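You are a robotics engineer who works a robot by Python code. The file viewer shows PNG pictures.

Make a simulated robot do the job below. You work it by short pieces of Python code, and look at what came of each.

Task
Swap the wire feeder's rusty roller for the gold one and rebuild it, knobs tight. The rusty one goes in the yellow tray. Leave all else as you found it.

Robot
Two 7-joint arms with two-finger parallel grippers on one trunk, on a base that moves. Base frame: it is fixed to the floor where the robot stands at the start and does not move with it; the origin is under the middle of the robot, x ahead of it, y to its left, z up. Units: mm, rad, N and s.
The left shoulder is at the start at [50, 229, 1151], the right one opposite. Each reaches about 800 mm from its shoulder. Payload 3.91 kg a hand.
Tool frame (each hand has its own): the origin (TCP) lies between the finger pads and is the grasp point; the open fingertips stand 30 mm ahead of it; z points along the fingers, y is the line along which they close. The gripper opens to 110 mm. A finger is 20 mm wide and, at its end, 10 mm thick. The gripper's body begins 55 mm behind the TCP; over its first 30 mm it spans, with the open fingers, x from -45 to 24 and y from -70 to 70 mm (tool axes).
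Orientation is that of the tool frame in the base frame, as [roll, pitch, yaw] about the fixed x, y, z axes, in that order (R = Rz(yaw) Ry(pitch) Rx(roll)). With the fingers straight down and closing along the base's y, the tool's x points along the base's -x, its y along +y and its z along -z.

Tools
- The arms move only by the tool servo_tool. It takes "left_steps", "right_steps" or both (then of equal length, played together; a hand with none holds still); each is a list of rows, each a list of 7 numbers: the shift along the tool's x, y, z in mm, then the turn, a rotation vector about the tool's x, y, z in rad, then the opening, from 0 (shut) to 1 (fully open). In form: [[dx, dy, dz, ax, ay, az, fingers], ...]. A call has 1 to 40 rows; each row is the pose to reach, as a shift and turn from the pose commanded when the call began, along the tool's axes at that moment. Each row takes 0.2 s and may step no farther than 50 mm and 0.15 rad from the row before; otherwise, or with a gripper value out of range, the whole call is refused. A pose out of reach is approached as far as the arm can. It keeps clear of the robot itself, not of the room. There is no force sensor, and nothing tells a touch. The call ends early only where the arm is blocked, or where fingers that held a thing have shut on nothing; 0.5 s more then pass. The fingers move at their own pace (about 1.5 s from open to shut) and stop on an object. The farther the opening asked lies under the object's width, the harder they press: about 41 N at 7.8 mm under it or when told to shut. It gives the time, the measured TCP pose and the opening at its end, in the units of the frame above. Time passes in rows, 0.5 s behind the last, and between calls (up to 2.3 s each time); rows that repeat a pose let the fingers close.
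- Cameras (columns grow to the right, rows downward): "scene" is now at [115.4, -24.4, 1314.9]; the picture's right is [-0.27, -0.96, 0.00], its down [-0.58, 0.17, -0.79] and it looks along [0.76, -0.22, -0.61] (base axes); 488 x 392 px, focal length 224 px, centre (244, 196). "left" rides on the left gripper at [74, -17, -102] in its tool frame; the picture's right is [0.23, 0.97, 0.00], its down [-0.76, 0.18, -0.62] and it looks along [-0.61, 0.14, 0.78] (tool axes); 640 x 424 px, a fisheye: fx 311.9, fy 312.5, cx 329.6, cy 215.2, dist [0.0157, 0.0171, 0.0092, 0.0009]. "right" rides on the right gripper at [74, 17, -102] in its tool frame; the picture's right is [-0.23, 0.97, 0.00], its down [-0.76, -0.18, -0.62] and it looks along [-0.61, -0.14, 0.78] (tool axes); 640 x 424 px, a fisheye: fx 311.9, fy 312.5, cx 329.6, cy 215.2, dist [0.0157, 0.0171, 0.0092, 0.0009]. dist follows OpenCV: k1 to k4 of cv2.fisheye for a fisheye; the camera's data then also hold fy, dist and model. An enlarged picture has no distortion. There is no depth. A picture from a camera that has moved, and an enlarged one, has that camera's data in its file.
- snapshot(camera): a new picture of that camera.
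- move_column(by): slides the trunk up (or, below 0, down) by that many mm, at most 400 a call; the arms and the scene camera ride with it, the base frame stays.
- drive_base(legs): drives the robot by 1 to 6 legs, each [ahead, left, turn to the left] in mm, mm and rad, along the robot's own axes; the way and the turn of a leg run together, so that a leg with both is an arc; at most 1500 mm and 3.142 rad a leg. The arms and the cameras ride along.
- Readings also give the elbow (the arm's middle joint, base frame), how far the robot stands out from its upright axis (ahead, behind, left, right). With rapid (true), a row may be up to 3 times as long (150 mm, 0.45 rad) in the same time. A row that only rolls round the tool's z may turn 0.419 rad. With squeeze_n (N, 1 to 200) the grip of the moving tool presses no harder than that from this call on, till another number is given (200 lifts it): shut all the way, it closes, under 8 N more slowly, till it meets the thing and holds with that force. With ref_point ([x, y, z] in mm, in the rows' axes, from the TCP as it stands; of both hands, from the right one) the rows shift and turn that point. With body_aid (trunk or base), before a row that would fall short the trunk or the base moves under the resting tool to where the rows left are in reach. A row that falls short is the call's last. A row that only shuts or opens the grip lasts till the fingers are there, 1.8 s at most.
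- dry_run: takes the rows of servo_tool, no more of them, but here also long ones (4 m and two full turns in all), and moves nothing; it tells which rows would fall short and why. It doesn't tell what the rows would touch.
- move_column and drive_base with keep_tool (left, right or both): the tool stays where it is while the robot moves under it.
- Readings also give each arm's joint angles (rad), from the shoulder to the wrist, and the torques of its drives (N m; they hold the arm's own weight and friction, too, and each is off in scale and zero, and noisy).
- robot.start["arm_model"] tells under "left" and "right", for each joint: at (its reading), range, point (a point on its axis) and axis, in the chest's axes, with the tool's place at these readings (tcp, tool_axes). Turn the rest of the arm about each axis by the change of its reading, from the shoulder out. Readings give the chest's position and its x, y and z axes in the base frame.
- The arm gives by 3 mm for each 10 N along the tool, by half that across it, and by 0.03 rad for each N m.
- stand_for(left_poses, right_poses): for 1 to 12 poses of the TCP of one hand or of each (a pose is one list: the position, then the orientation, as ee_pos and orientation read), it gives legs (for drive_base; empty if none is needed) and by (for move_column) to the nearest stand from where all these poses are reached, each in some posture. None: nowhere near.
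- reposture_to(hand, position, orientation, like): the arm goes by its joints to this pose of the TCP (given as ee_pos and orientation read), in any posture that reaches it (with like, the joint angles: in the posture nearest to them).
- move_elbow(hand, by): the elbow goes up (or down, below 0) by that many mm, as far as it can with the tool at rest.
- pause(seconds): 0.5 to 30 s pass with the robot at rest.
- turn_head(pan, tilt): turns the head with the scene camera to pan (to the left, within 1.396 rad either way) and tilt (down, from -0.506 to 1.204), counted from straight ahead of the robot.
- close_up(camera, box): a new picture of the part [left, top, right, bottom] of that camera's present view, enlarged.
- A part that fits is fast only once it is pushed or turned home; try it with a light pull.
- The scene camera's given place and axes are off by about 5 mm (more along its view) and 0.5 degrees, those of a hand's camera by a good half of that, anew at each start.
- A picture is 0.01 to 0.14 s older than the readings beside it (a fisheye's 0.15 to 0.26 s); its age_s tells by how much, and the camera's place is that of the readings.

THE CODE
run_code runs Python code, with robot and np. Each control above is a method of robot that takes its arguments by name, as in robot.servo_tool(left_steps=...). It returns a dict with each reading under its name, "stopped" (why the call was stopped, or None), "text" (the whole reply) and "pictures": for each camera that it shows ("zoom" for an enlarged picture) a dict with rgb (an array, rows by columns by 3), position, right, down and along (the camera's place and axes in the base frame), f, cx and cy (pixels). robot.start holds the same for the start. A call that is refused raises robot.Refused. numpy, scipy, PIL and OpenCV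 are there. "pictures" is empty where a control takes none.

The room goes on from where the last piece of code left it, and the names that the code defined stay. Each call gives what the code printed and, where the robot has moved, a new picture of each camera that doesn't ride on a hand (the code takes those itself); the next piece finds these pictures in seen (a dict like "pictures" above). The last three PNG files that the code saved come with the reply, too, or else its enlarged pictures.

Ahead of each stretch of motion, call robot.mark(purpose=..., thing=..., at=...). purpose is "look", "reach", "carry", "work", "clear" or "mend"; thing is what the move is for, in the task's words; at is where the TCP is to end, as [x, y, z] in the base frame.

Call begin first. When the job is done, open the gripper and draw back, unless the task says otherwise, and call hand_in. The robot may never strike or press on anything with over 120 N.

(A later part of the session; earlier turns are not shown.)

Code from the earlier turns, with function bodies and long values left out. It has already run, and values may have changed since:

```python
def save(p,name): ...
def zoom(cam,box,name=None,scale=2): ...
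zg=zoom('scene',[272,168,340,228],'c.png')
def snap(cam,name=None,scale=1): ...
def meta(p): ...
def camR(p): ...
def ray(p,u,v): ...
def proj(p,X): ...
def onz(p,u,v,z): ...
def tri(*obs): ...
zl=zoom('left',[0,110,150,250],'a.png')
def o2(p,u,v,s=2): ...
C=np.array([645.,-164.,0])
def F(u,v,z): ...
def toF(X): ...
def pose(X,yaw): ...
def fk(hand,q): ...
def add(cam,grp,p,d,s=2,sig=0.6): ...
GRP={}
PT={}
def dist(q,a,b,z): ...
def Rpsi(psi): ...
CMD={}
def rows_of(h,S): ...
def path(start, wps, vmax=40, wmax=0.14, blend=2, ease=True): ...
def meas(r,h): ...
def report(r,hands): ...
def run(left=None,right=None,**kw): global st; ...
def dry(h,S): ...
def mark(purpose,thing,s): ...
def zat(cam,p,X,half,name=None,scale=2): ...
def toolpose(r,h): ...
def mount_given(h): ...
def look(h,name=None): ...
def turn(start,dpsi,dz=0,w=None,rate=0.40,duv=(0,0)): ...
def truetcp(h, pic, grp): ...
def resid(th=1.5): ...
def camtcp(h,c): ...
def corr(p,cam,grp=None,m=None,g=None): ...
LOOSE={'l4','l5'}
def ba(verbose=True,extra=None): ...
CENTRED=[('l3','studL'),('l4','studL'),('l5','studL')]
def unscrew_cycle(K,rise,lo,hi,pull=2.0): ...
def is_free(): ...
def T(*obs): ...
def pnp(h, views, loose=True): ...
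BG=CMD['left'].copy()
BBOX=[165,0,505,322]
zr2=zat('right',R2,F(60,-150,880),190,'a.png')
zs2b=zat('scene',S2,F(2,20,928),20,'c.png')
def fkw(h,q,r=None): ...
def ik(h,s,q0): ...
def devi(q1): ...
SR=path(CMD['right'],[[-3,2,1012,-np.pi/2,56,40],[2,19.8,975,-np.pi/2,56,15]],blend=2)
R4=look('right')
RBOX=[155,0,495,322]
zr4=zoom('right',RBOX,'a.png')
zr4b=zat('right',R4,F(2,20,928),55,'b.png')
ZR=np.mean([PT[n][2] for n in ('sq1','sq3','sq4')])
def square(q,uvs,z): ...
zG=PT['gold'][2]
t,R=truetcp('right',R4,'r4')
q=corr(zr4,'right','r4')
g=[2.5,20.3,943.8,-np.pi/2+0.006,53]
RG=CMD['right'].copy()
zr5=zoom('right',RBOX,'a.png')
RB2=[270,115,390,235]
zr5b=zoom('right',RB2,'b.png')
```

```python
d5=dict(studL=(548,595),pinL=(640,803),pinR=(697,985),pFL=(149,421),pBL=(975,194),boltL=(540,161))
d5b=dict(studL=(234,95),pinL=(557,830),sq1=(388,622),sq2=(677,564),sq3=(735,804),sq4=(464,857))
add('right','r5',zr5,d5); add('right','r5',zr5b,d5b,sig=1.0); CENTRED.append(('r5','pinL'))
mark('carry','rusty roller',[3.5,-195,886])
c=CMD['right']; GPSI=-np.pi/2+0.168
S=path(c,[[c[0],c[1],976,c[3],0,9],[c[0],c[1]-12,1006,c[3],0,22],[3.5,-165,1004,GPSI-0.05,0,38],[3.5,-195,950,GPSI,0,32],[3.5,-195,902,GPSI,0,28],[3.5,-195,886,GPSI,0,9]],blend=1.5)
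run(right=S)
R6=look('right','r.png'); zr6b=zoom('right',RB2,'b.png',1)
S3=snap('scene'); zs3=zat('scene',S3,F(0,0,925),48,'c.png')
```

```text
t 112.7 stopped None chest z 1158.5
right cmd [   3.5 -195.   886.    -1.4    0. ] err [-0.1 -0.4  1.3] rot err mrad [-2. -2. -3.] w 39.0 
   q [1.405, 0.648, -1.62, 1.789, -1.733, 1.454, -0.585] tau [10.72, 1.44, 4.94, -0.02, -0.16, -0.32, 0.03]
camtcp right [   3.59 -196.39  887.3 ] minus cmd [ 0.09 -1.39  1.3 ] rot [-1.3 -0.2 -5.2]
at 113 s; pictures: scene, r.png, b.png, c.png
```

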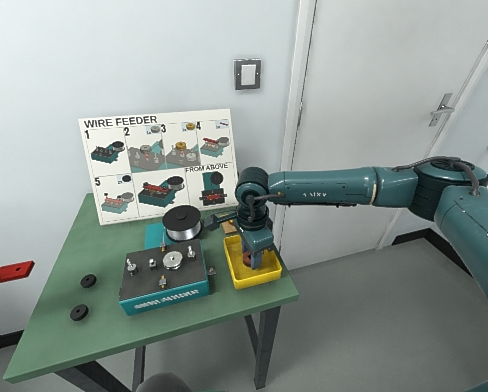

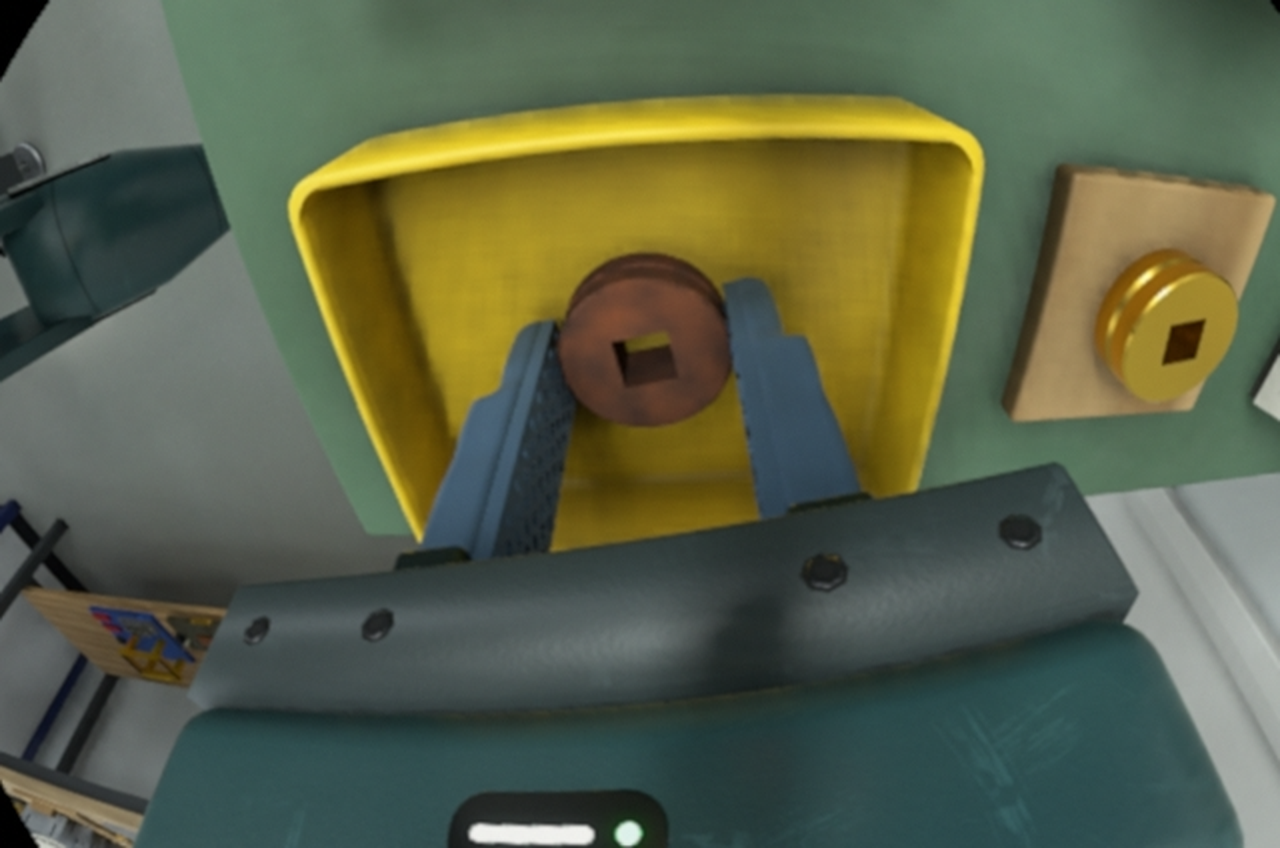

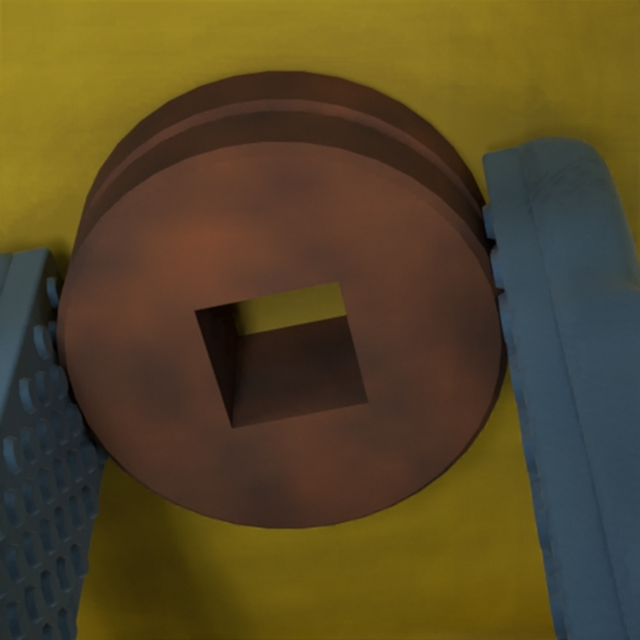

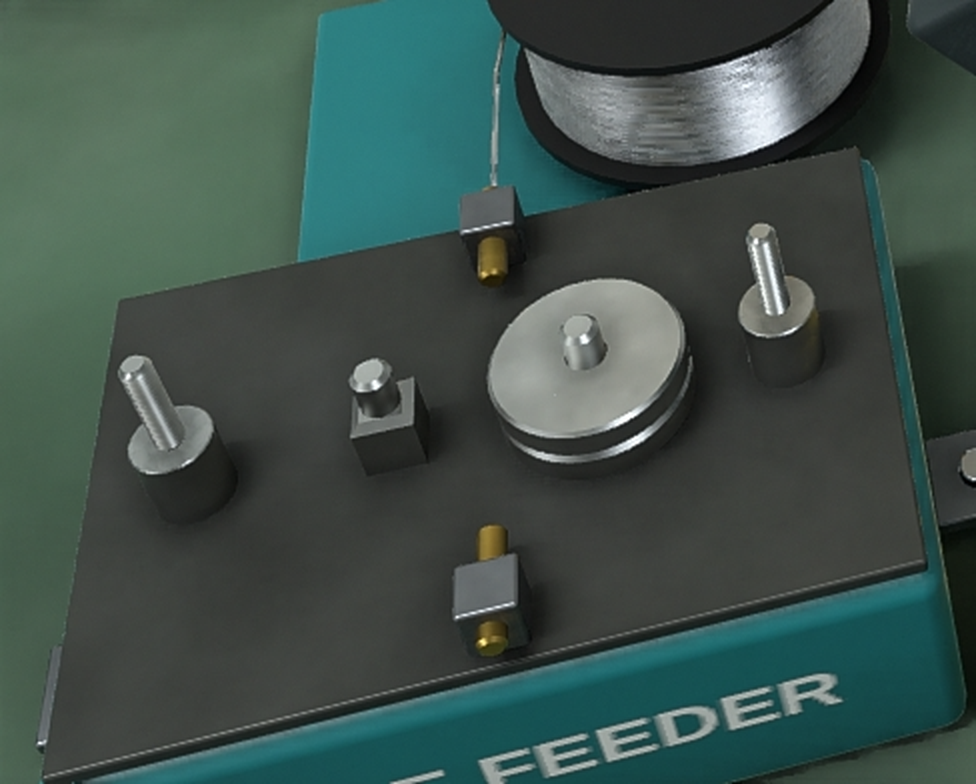

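```python
mark('reach','gold roller',[144,-189.5,894])
c=CMD['right'].copy(); c[4]=54
S=[c]+path(c,[[3.5,-195,925,GPSI,54,22],[25,-194,942,GPSI,54,30],[130,-190,940,GPSI,54,35],[144,-189.3,920,GPSI,54,14]],blend=1.5)
run(right=S)
R7=look('right'); zr7=zoom('right',RBOX,'a.png',1); zr7b=zat('right',R7,PT['gold'],55,'b.png')
```

```text
t 115.4 stopped None chest z 1158.5
right cmd [ 144.  -189.3  920.    -1.4   54. ] err [-0.2 -0.3 -0.9] rot err mrad [ 0. -2. -3.] w 53.9 
   q [1.471, 0.339, -1.555, 1.065, -1.644, 1.51, -1.012] tau [14.79, 1.35, 4.92, -0.4, -0.15, -0.15, 0.04]
camtcp right [ 143.16 -189.6   918.66] minus cmd [-0.84 -0.3  -1.34] rot [-0.6  2.  -4.1]
at 115 s; pictures: scene, a.png, b.png
```

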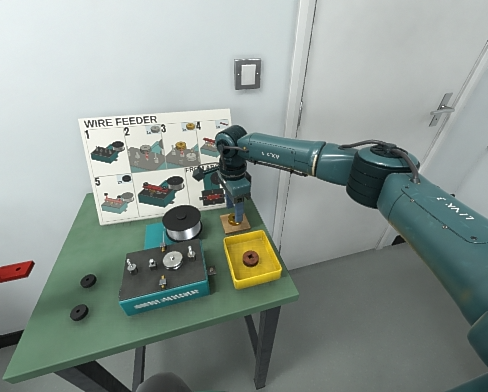

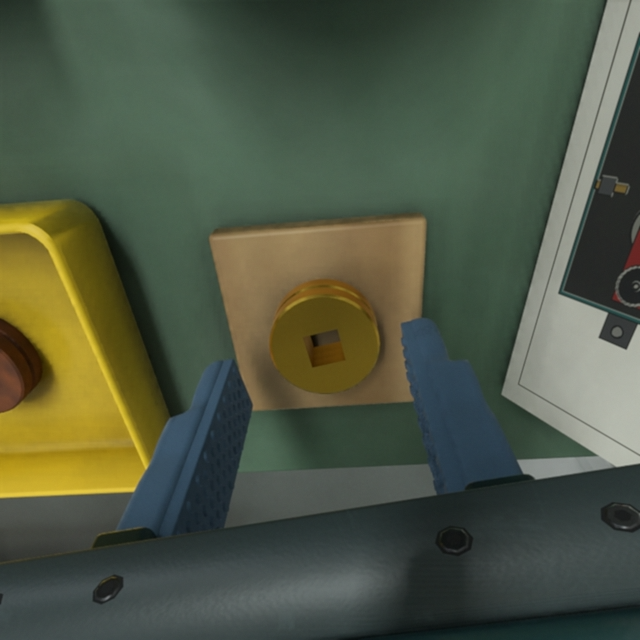

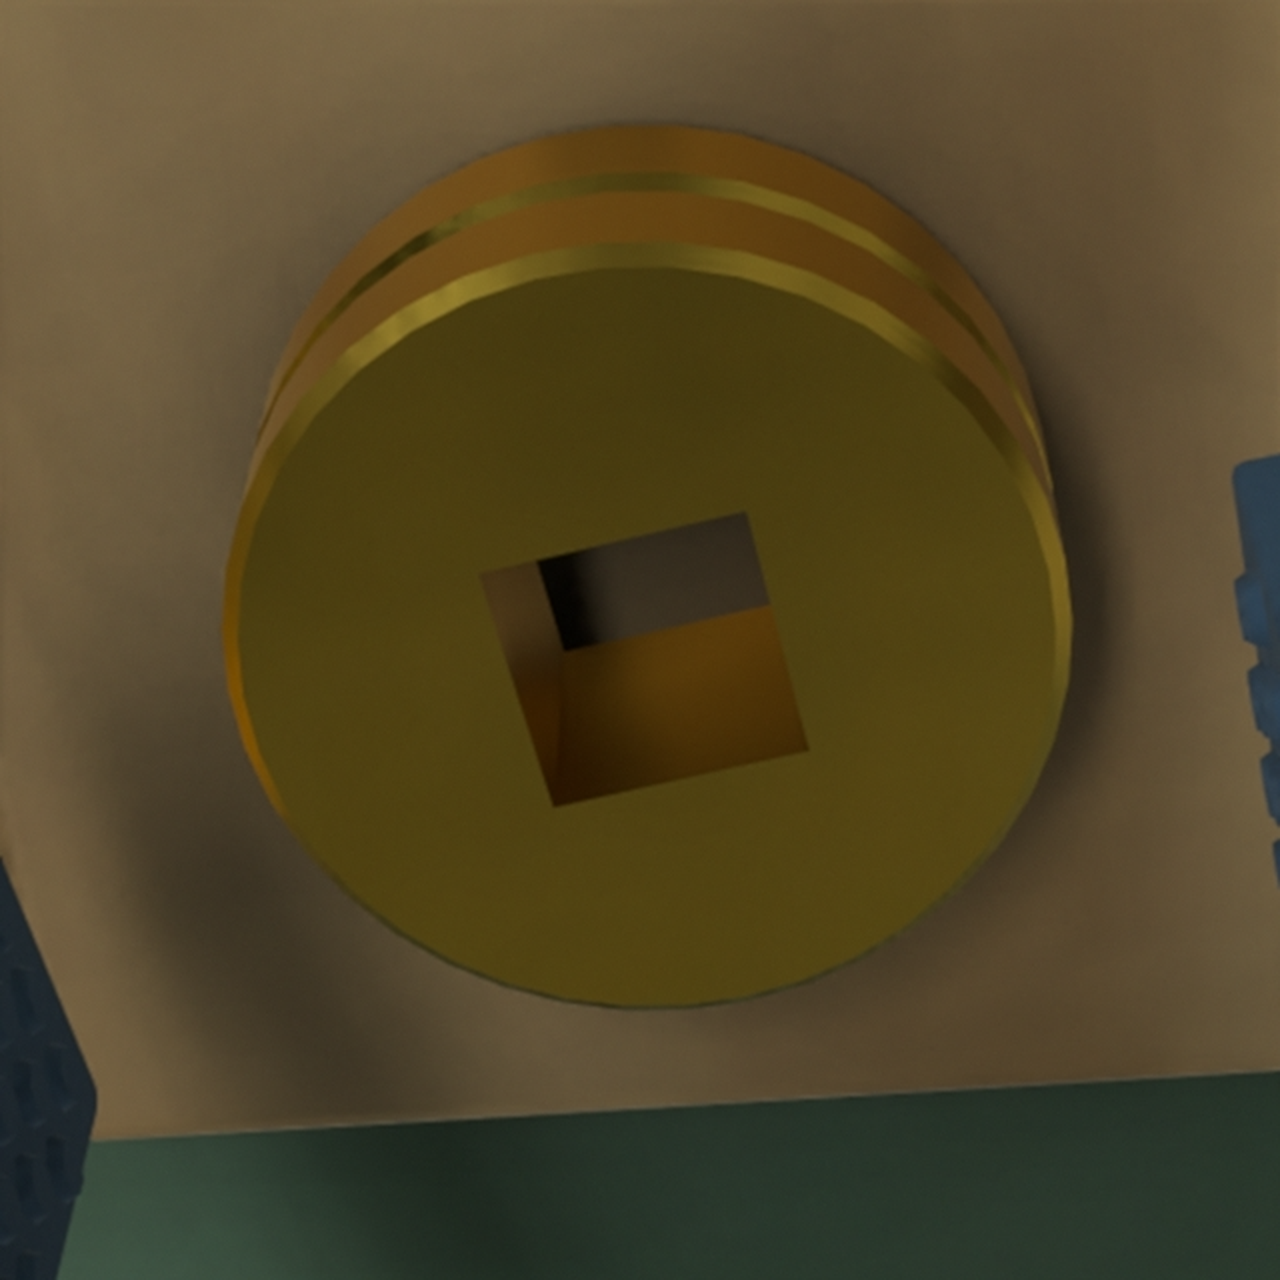

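```python
def in_tool(h,pic,uvs,z):
    q=corr(pic,h); t,R=camtcp(h,pic); out=[]
    for uv in uvs:
        o,d=ray(*o2(q,*uv)); o=R.T@(o-t); d=R.T@d; out.append(o+d*(z-o[2])/d[2])
    return np.array(out)
def sq_tool(pic,uvs,z):
    X=in_tool('right',pic,uvs,z)[:,:2]; c=X.mean(0); d=X-c
    ang=np.angle(np.sum(np.exp(4j*(np.arctan2(d[:,1],d[:,0])-np.pi/4))))/4
    print('z',z,'centre',c.round(2),'side',np.linalg.norm(X-np.roll(X,1,0),axis=1).round(2),'angle deg',np.degrees(ang).round(2)); return c,ang
cr,ar=sq_tool(zr5b,[(388,622),(677,564),(735,804),(464,857)],14.4)
sq_tool(zr4b,[(476,575),(737,515),(795,750),(546,805)],46.1)
cg,ag=sq_tool(zr7b,[(480,574),(747,512),(809,750),(554,807)],40.5)
def dia(pic,a,b,z):
    X=in_tool('right',pic,[a,b],z); return np.linalg.norm(X[0]-X[1])
print(dia(zr4b,(225,625),(1052,625),46.9),dia(zr5b,(114,665),(1006,665),15.2),dia(zr7b,(223,625),(1072,625),41.3))
c=CMD['right']; dw=toF(C+Rpsi(c[3])@np.r_[cg-cr,0]); print(dw)
```

```text
z 14.4 centre [1.07 0.41] side [12.62 12.74 12.53 12.6 ] angle deg 0.08
z 46.1 centre [0.65 0.68] side [12.66 12.75 12.63 12.71] angle deg -0.7
z 40.5 centre [-0.23  0.98] side [12.65 12.65 12.61 12.64] angle deg -1.14
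39.91237764275049 39.04049450834078 39.733527758676225
[ 0.771 -1.182  0.   ]
at 115 s; pictures: none, as the robot has not moved
```

```python
g=[144.9,-190.0,894.0,GPSI+0.016,52]
run(right=path(CMD['right'],[g+[14]],blend=1)+[g[:4]+[0]])
R8=look('right'); zr8b=zoom('right',RB2,'b.png')
```

```text
t 117.4 stopped None chest z 1158.4
right cmd [ 144.9  -190.    894.     -1.39    0.  ] err [ 1.6 -0.7 -0.6] rot err mrad [ 0. -1. -2.] w 39.0 
   q [1.431, 0.326, -1.569, 1.033, -1.662, 1.466, -1.044] tau [15.11, 0.47, 4.85, -0.67, -0.06, -0.08, -0.01]
camtcp right [ 144.71 -191.09  894.22] minus cmd [-0.19 -1.09  0.22] rot [-1.4  3.1 -3.6]
at 117 s; pictures: scene, b.png
```

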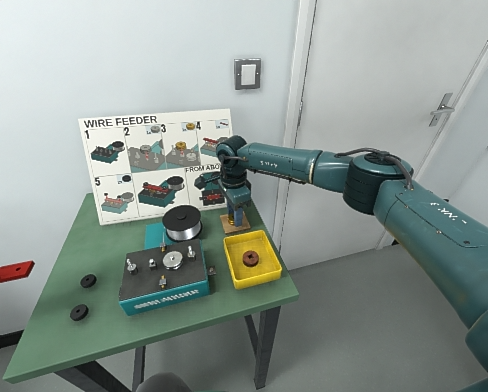

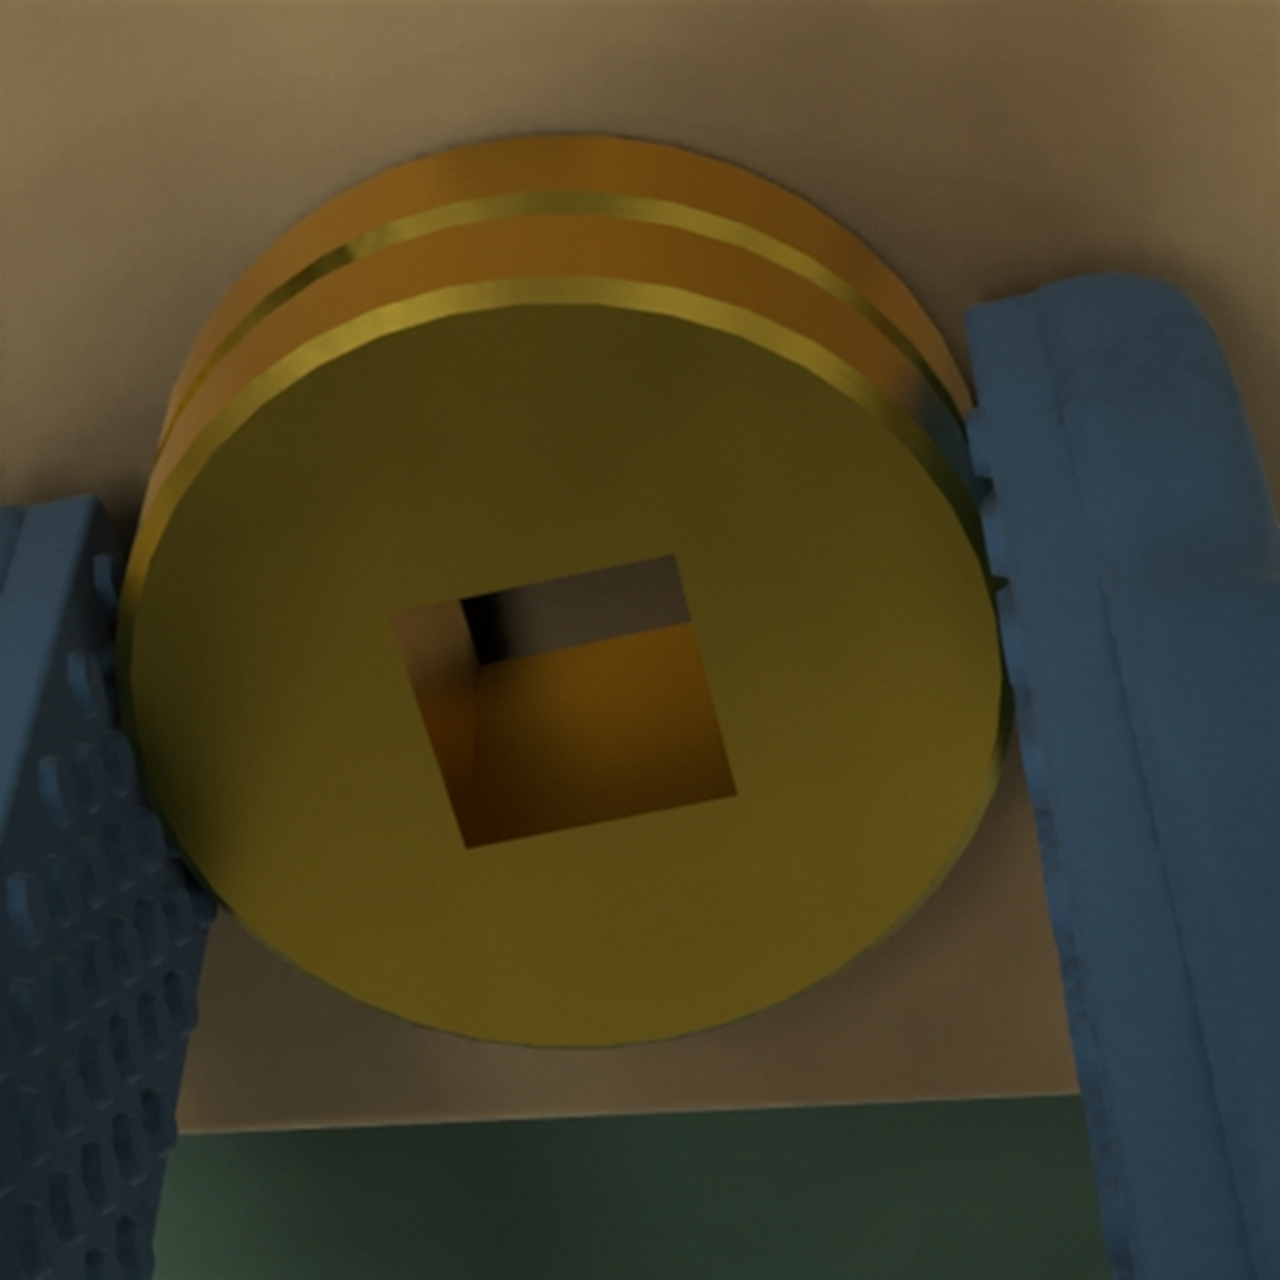

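```python
cg,ag=sq_tool(zr8b,[(389,616),(676,554),(738,795),(466,849)],15.0)
mark('carry','gold roller',RG)
c=CMD['right']
S=path(c,[[c[0],c[1],915,c[3],0,14],[c[0]-12,c[1]+8,985,c[3]-0.03,0,32],[85,-135,1008,c[3]-0.09,0,36],[8,5,1003,RG[3],0,36],[RG[0],RG[1],974,RG[3],0,12]],blend=1.5)
run(right=S)
R9=look('right'); zr9=zoom('right',RBOX,'a.png'); zr9b=zoom('right',RB2,'b.png')
zs=zat('scene',snap('scene'),F(0,10,935),40,'c.png')
```

```text
z 15.0 centre [1.11 0.47] side [12.55 12.74 12.63 12.69] angle deg -0.47
t 120.9 stopped None chest z 1161.5
right cmd [  2.5   20.3  974.    -1.56   0.  ] err [ 0.9 -1.3  0.1] rot err mrad [ 3.  2. -1.] w 39.0 
   q [1.559, 0.003, -1.546, 1.361, -1.587, 1.588, -0.22] tau [13.76, 1.06, 6.14, -0.56, -0.06, -0.1, -0.01]
camtcp right [  2.9   19.12 973.13] minus cmd [ 0.4  -1.18 -0.87] rot [ 1.2  1.2 -3.4]
at 121 s; pictures: scene, a.png, b.png, c.png
```

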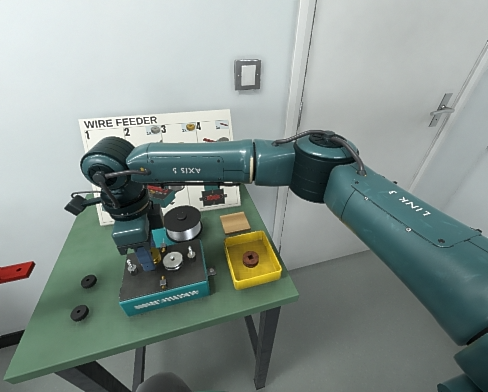

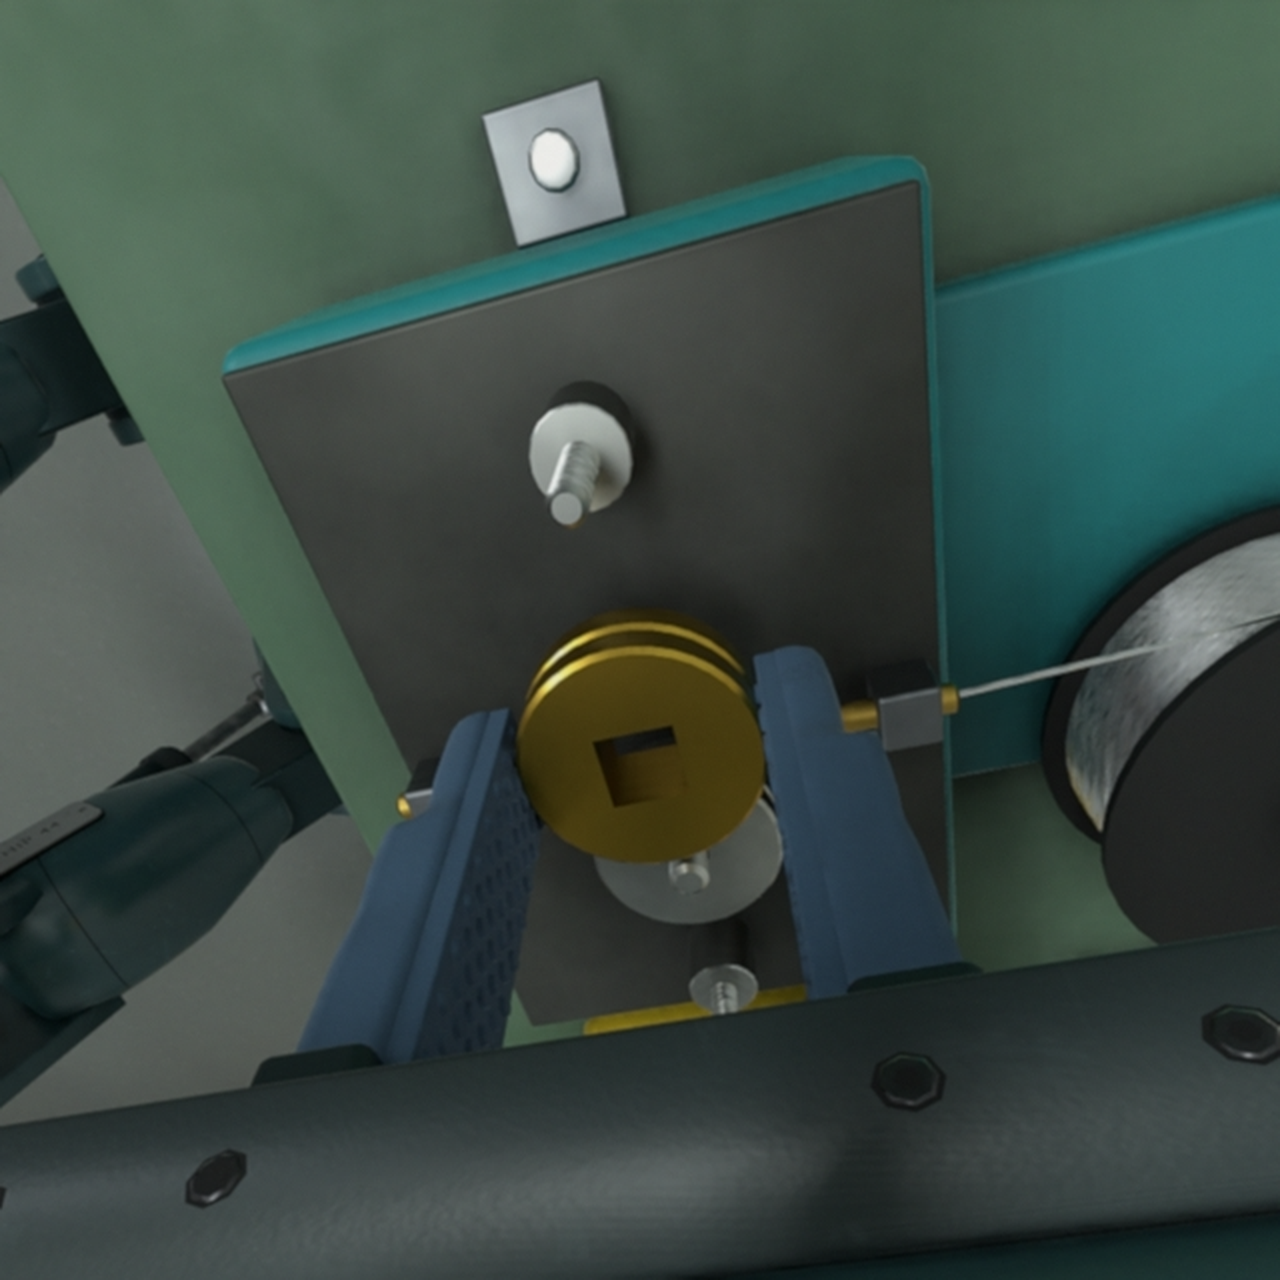

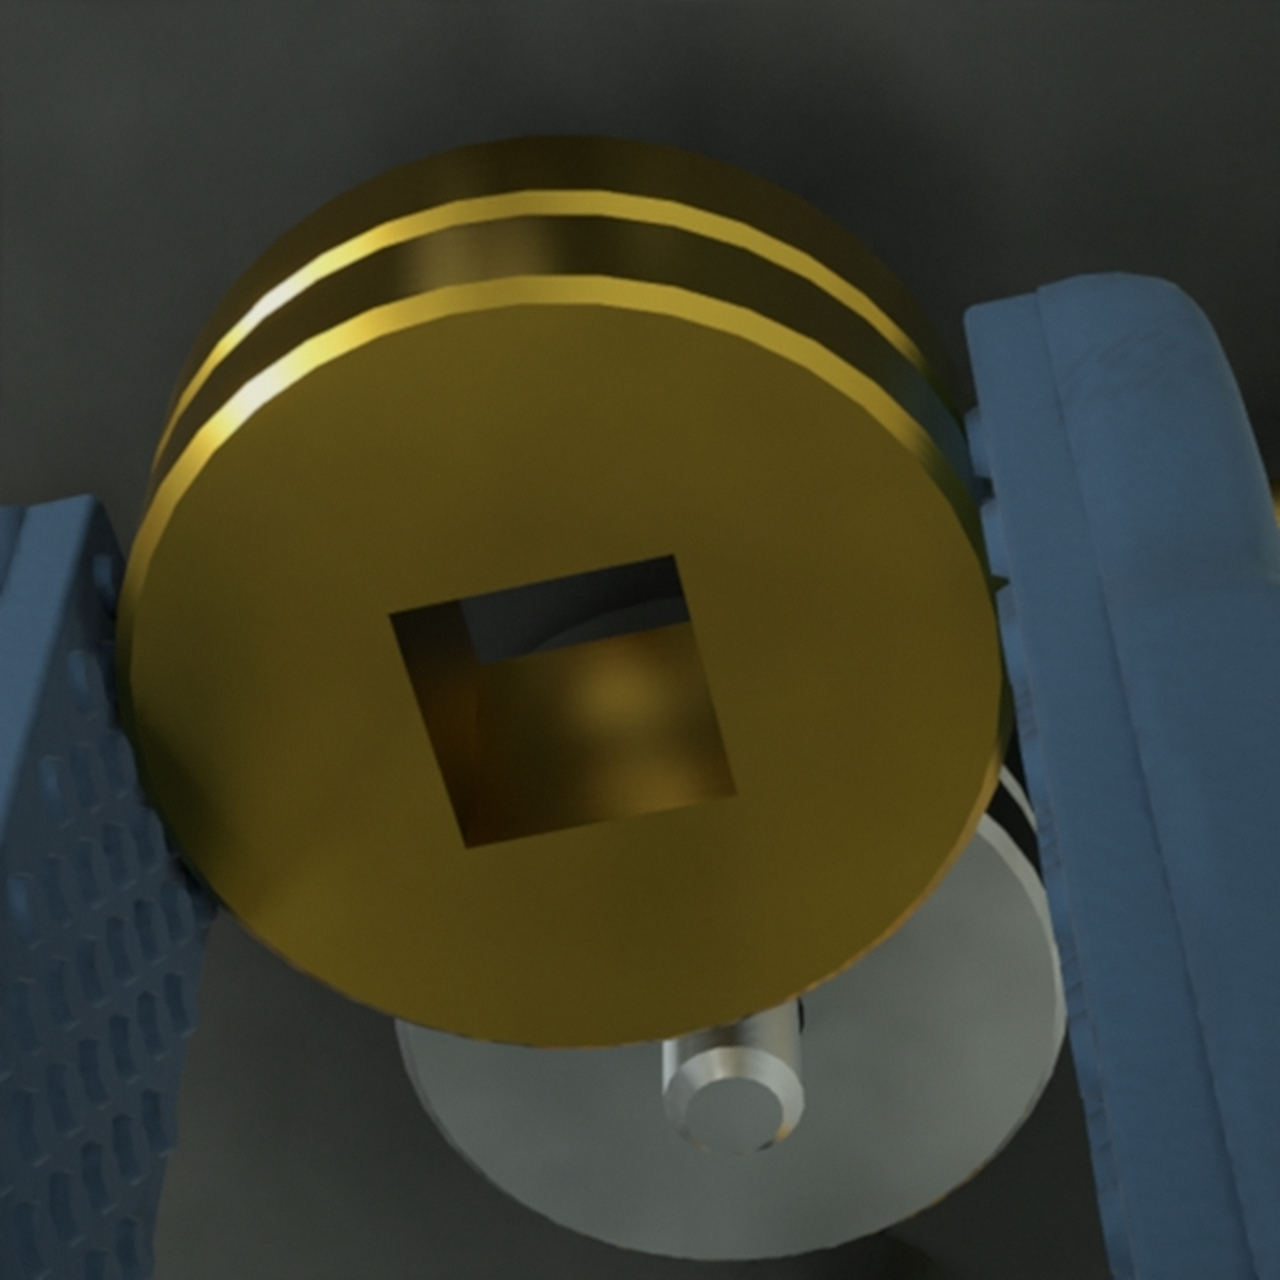

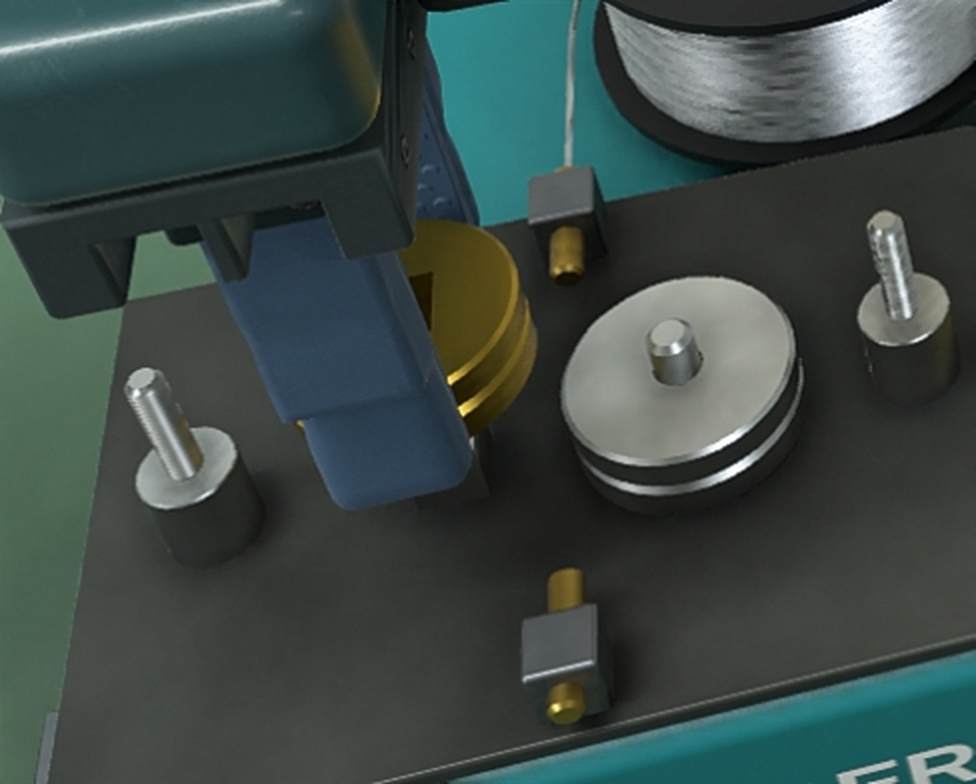

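```python
d9=dict(studL=(566,508),pinR=(690,879),pFL=(226,379),pBL=(916,184),pFR=(531,1024),boltL=(554,159))
g9=pnp('right',[(zr9,d9),(zr9b,dict(pinR=(734,1116)))])
t,R=camtcp('right',corr(zr9,'right',m=np.zeros(6),g=g9))
cen,ang=square(corr(zr9b,'right',g=g9),[(388,614),(675,554),(738,795),(466,849)],t[2]-15.0)
sv=CMD['right'].copy(); CMD['right']=RG.copy(); g5=pnp('right',[(zr5,d5),(zr5b,dict(pinL=(557,830),studL=(234,95)))]); CMD['right']=sv
square(corr(zr5b,'right',g=g5),[(388,622),(677,564),(735,804),(464,857)],ZR)
# shaft's top square
X=np.array([toF(onz(*o2(corr(zr5b,'right',g=g5),*uv),928)) for uv in [(447,642),(635,606),(677,764)]]); print(np.degrees(np.arctan2(*(X[1]-X[0])[[1,0]])),np.degrees(np.arctan2(*(X[2]-X[1])[[1,0]])))
```

```text
pnp right tcp [  2.39  18.66 973.22] minus cmd [-0.11 -1.64 -0.78] tip [  2.35  18.7  948.22] rot [ 1.5  1.6 -1.5] max res 3.09
centre [ 2.81 19.82] sides [12.65 12.72 12.63 12.7 ] angle deg 0.72
pnp right tcp [  2.07  19.1  943.94] minus cmd [-0.43 -1.2   0.14] tip [  2.01  19.1  918.94] rot [ 0.1  2.6 -0.4] max res 3.12
centre [ 2.35 19.82] sides [12.68 12.8  12.59 12.67] angle deg 0.28
-0.2204837328583947 -89.62984456148256
at 121 s; pictures: none, as the robot has not moved
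```

```python
c=CMD['right']; ps=c[3]-0.008
S=path(c,[[1.95,20.4,968,ps,0,6],[1.95,20.4,942.3,ps,0,6]],blend=1)
run(right=S)
R10=look('right'); zr10=zoom('right',RBOX,'a.png'); zr10b=zoom('right',RB2,'b.png')
```

```text
t 122.4 stopped None chest z 1161.6
right cmd [  1.95  20.4  942.3   -1.57   0.  ] err [1.4 0.2 2.9] rot err mrad [-0. -1. -4.] w 39.0 
   q [1.513, 0.002, -1.585, 1.358, -1.625, 1.543, -0.211] tau [11.42, -0.05, 4.64, -1.19, -0.16, -0.27, -0.06]
camtcp right [  2.47  18.73 943.94] minus cmd [ 0.52 -1.67  1.64] rot [-0.3  0.6 -4. ]
at 122 s; pictures: scene, a.png, b.png
```

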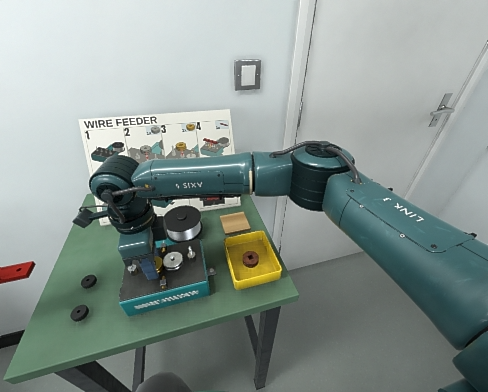

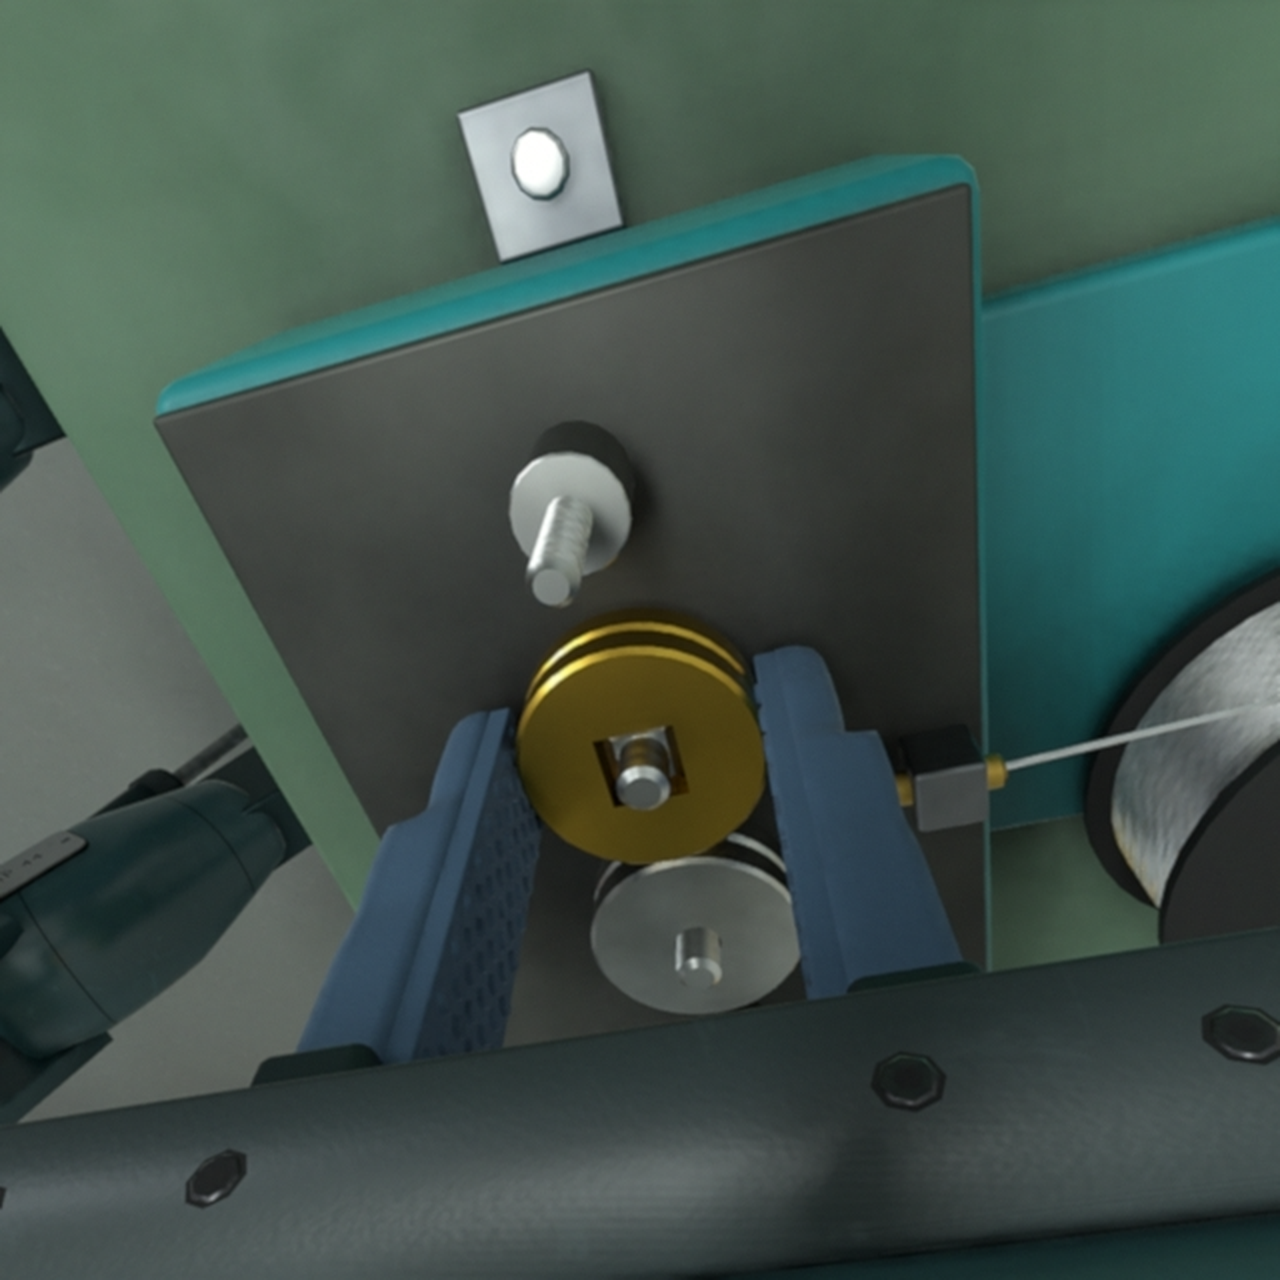

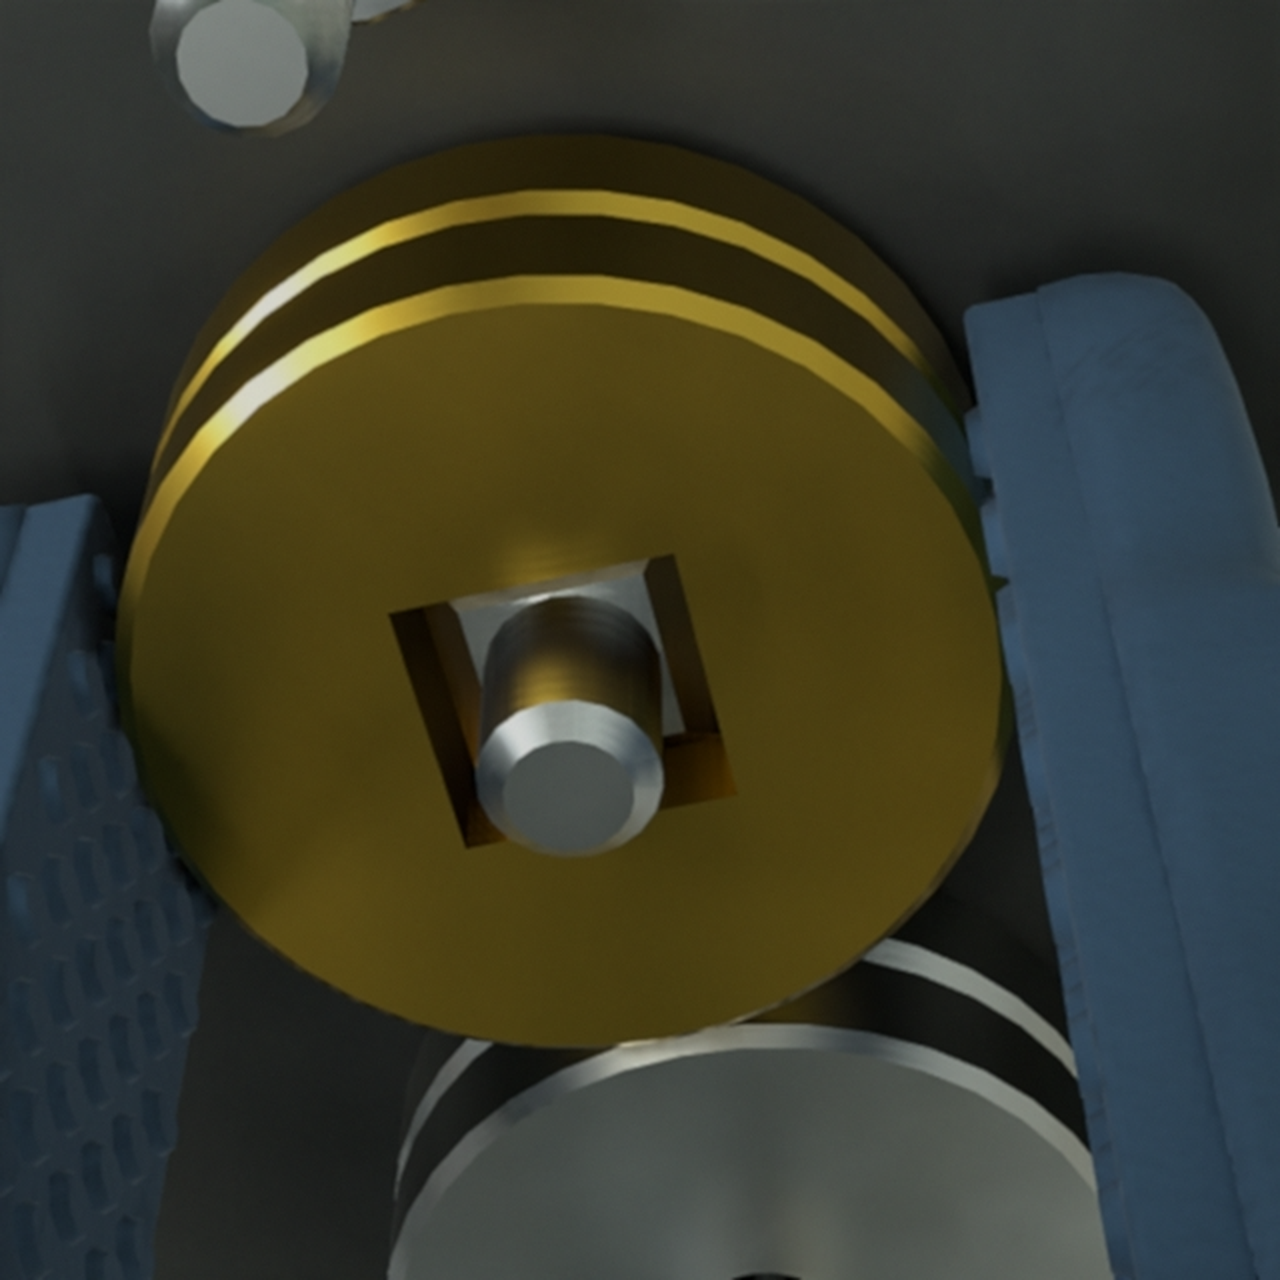

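```python
st=robot.pause(seconds=0.5); report(st,['right'])
R10=look('right'); zr10b=zoom('right',RB2,'b.png')
```

```text
t 122.9 stopped None chest z 1161.5
right cmd [  1.95  20.4  942.3   -1.57   0.  ] err [1.4 0.2 2.9] rot err mrad [-0. -1. -4.] w 39.0 
   q [1.513, 0.0, -1.585, 1.356, -1.625, 1.545, -0.211] tau [11.96, 0.61, 5.0, -0.78, -0.04, -0.23, -0.02]
camtcp right [  2.5   18.81 943.98] minus cmd [ 0.55 -1.59  1.68] rot [-0.9  0.9 -4. ]
at 123 s; pictures: scene, b.png
```

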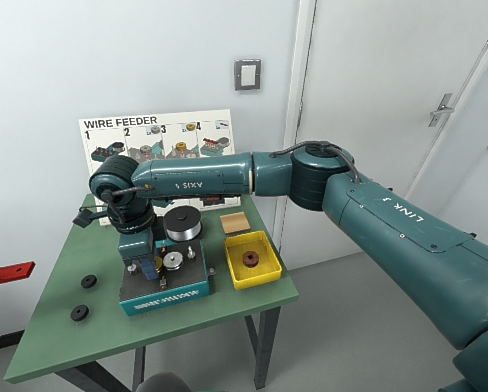

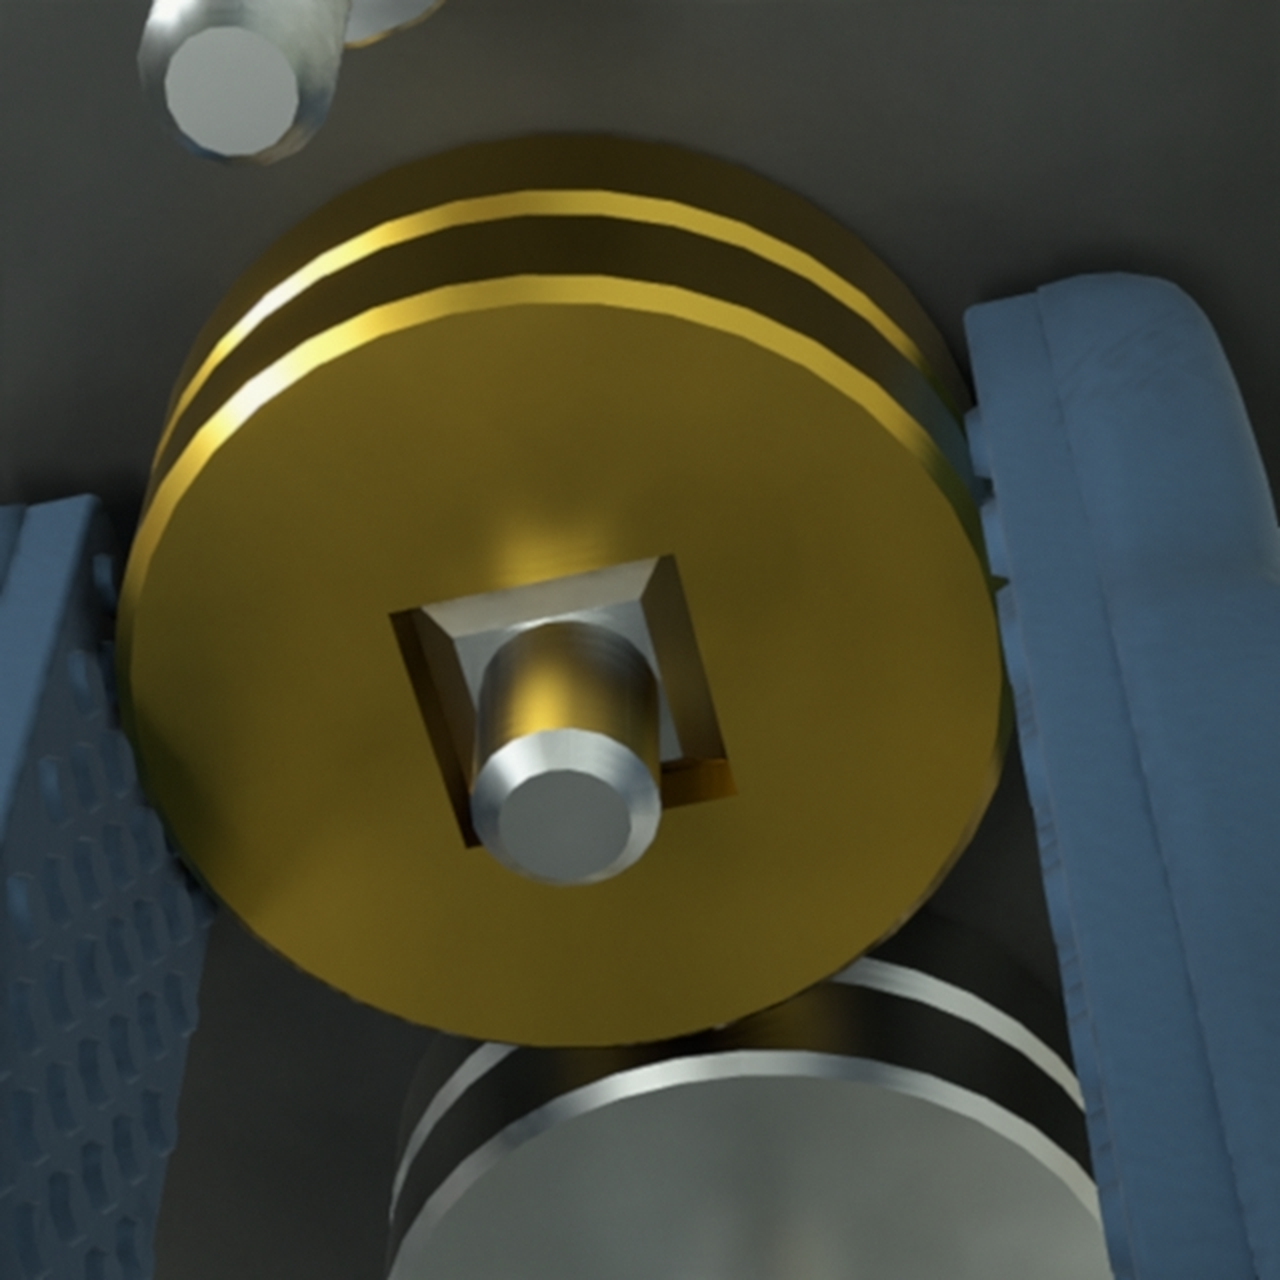

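```python
c=CMD['right'].copy(); c[4]=54
SR=[c]+path(c,[[c[0],c[1],985,c[3],54,22],[c[0]-3,c[1]-25,1015,c[3],54,35],[-90,-345,1050,c[3]+0.9,70,40]],blend=1.5)
cl=CMD['left'].copy()
SL=[cl]*5+path(cl,[[0.5,22,1008,BG[3],0,32],[1.3,-0.4,995,BG[3],0,16],[1.3,-0.4,986.5,BG[3],0,5]],blend=2)
n=max(len(SL),len(SR)); print(len(SL),len(SR),min(SL[min(i,len(SL)-1)][1]-SR[min(i,len(SR)-1)][1] for i in range(n)))
mark('carry','red bar',BG)
run(left=SL,right=SR)
L10=look('left'); zl10=zoom('left',BBOX,'a.png'); zl10b=zat('left',L10,PT['studL'],45,'b.png')
zs=zat('scene',snap('scene'),F(0,0,945),50,'c.png')
```

```text
19 15 254.6
t 127.4 stopped None chest z 1160.6
left cmd [  1.3   -0.4  986.5    4.72   0.  ] err [ 0.3 -1.3  0.9] rot err mrad [-5.  1.  2.] w 27.3 
   q [1.511, 0.429, -1.443, 1.723, -1.607, 1.679, 2.869] tau [12.01, 0.93, 8.02, 1.1, -0.03, -0.1, 0.12]
right cmd [ -90.   -345.   1050.     -0.67   70.  ] err [0.2 0.4 0.7] rot err mrad [-2. -1. -1.] w 70.6 
   q [1.621, 1.23, -1.332, 2.182, -1.389, 1.796, -1.499] tau [7.35, -0.01, 4.9, -1.99, -0.06, -0.07, 0.0]
camtcp left [  2.42  -3.22 988.  ] minus cmd [ 1.12 -2.82  1.5 ] rot [-3.1  1.6  3.9]
at 127 s; pictures: scene, a.png, b.png, c.png
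```

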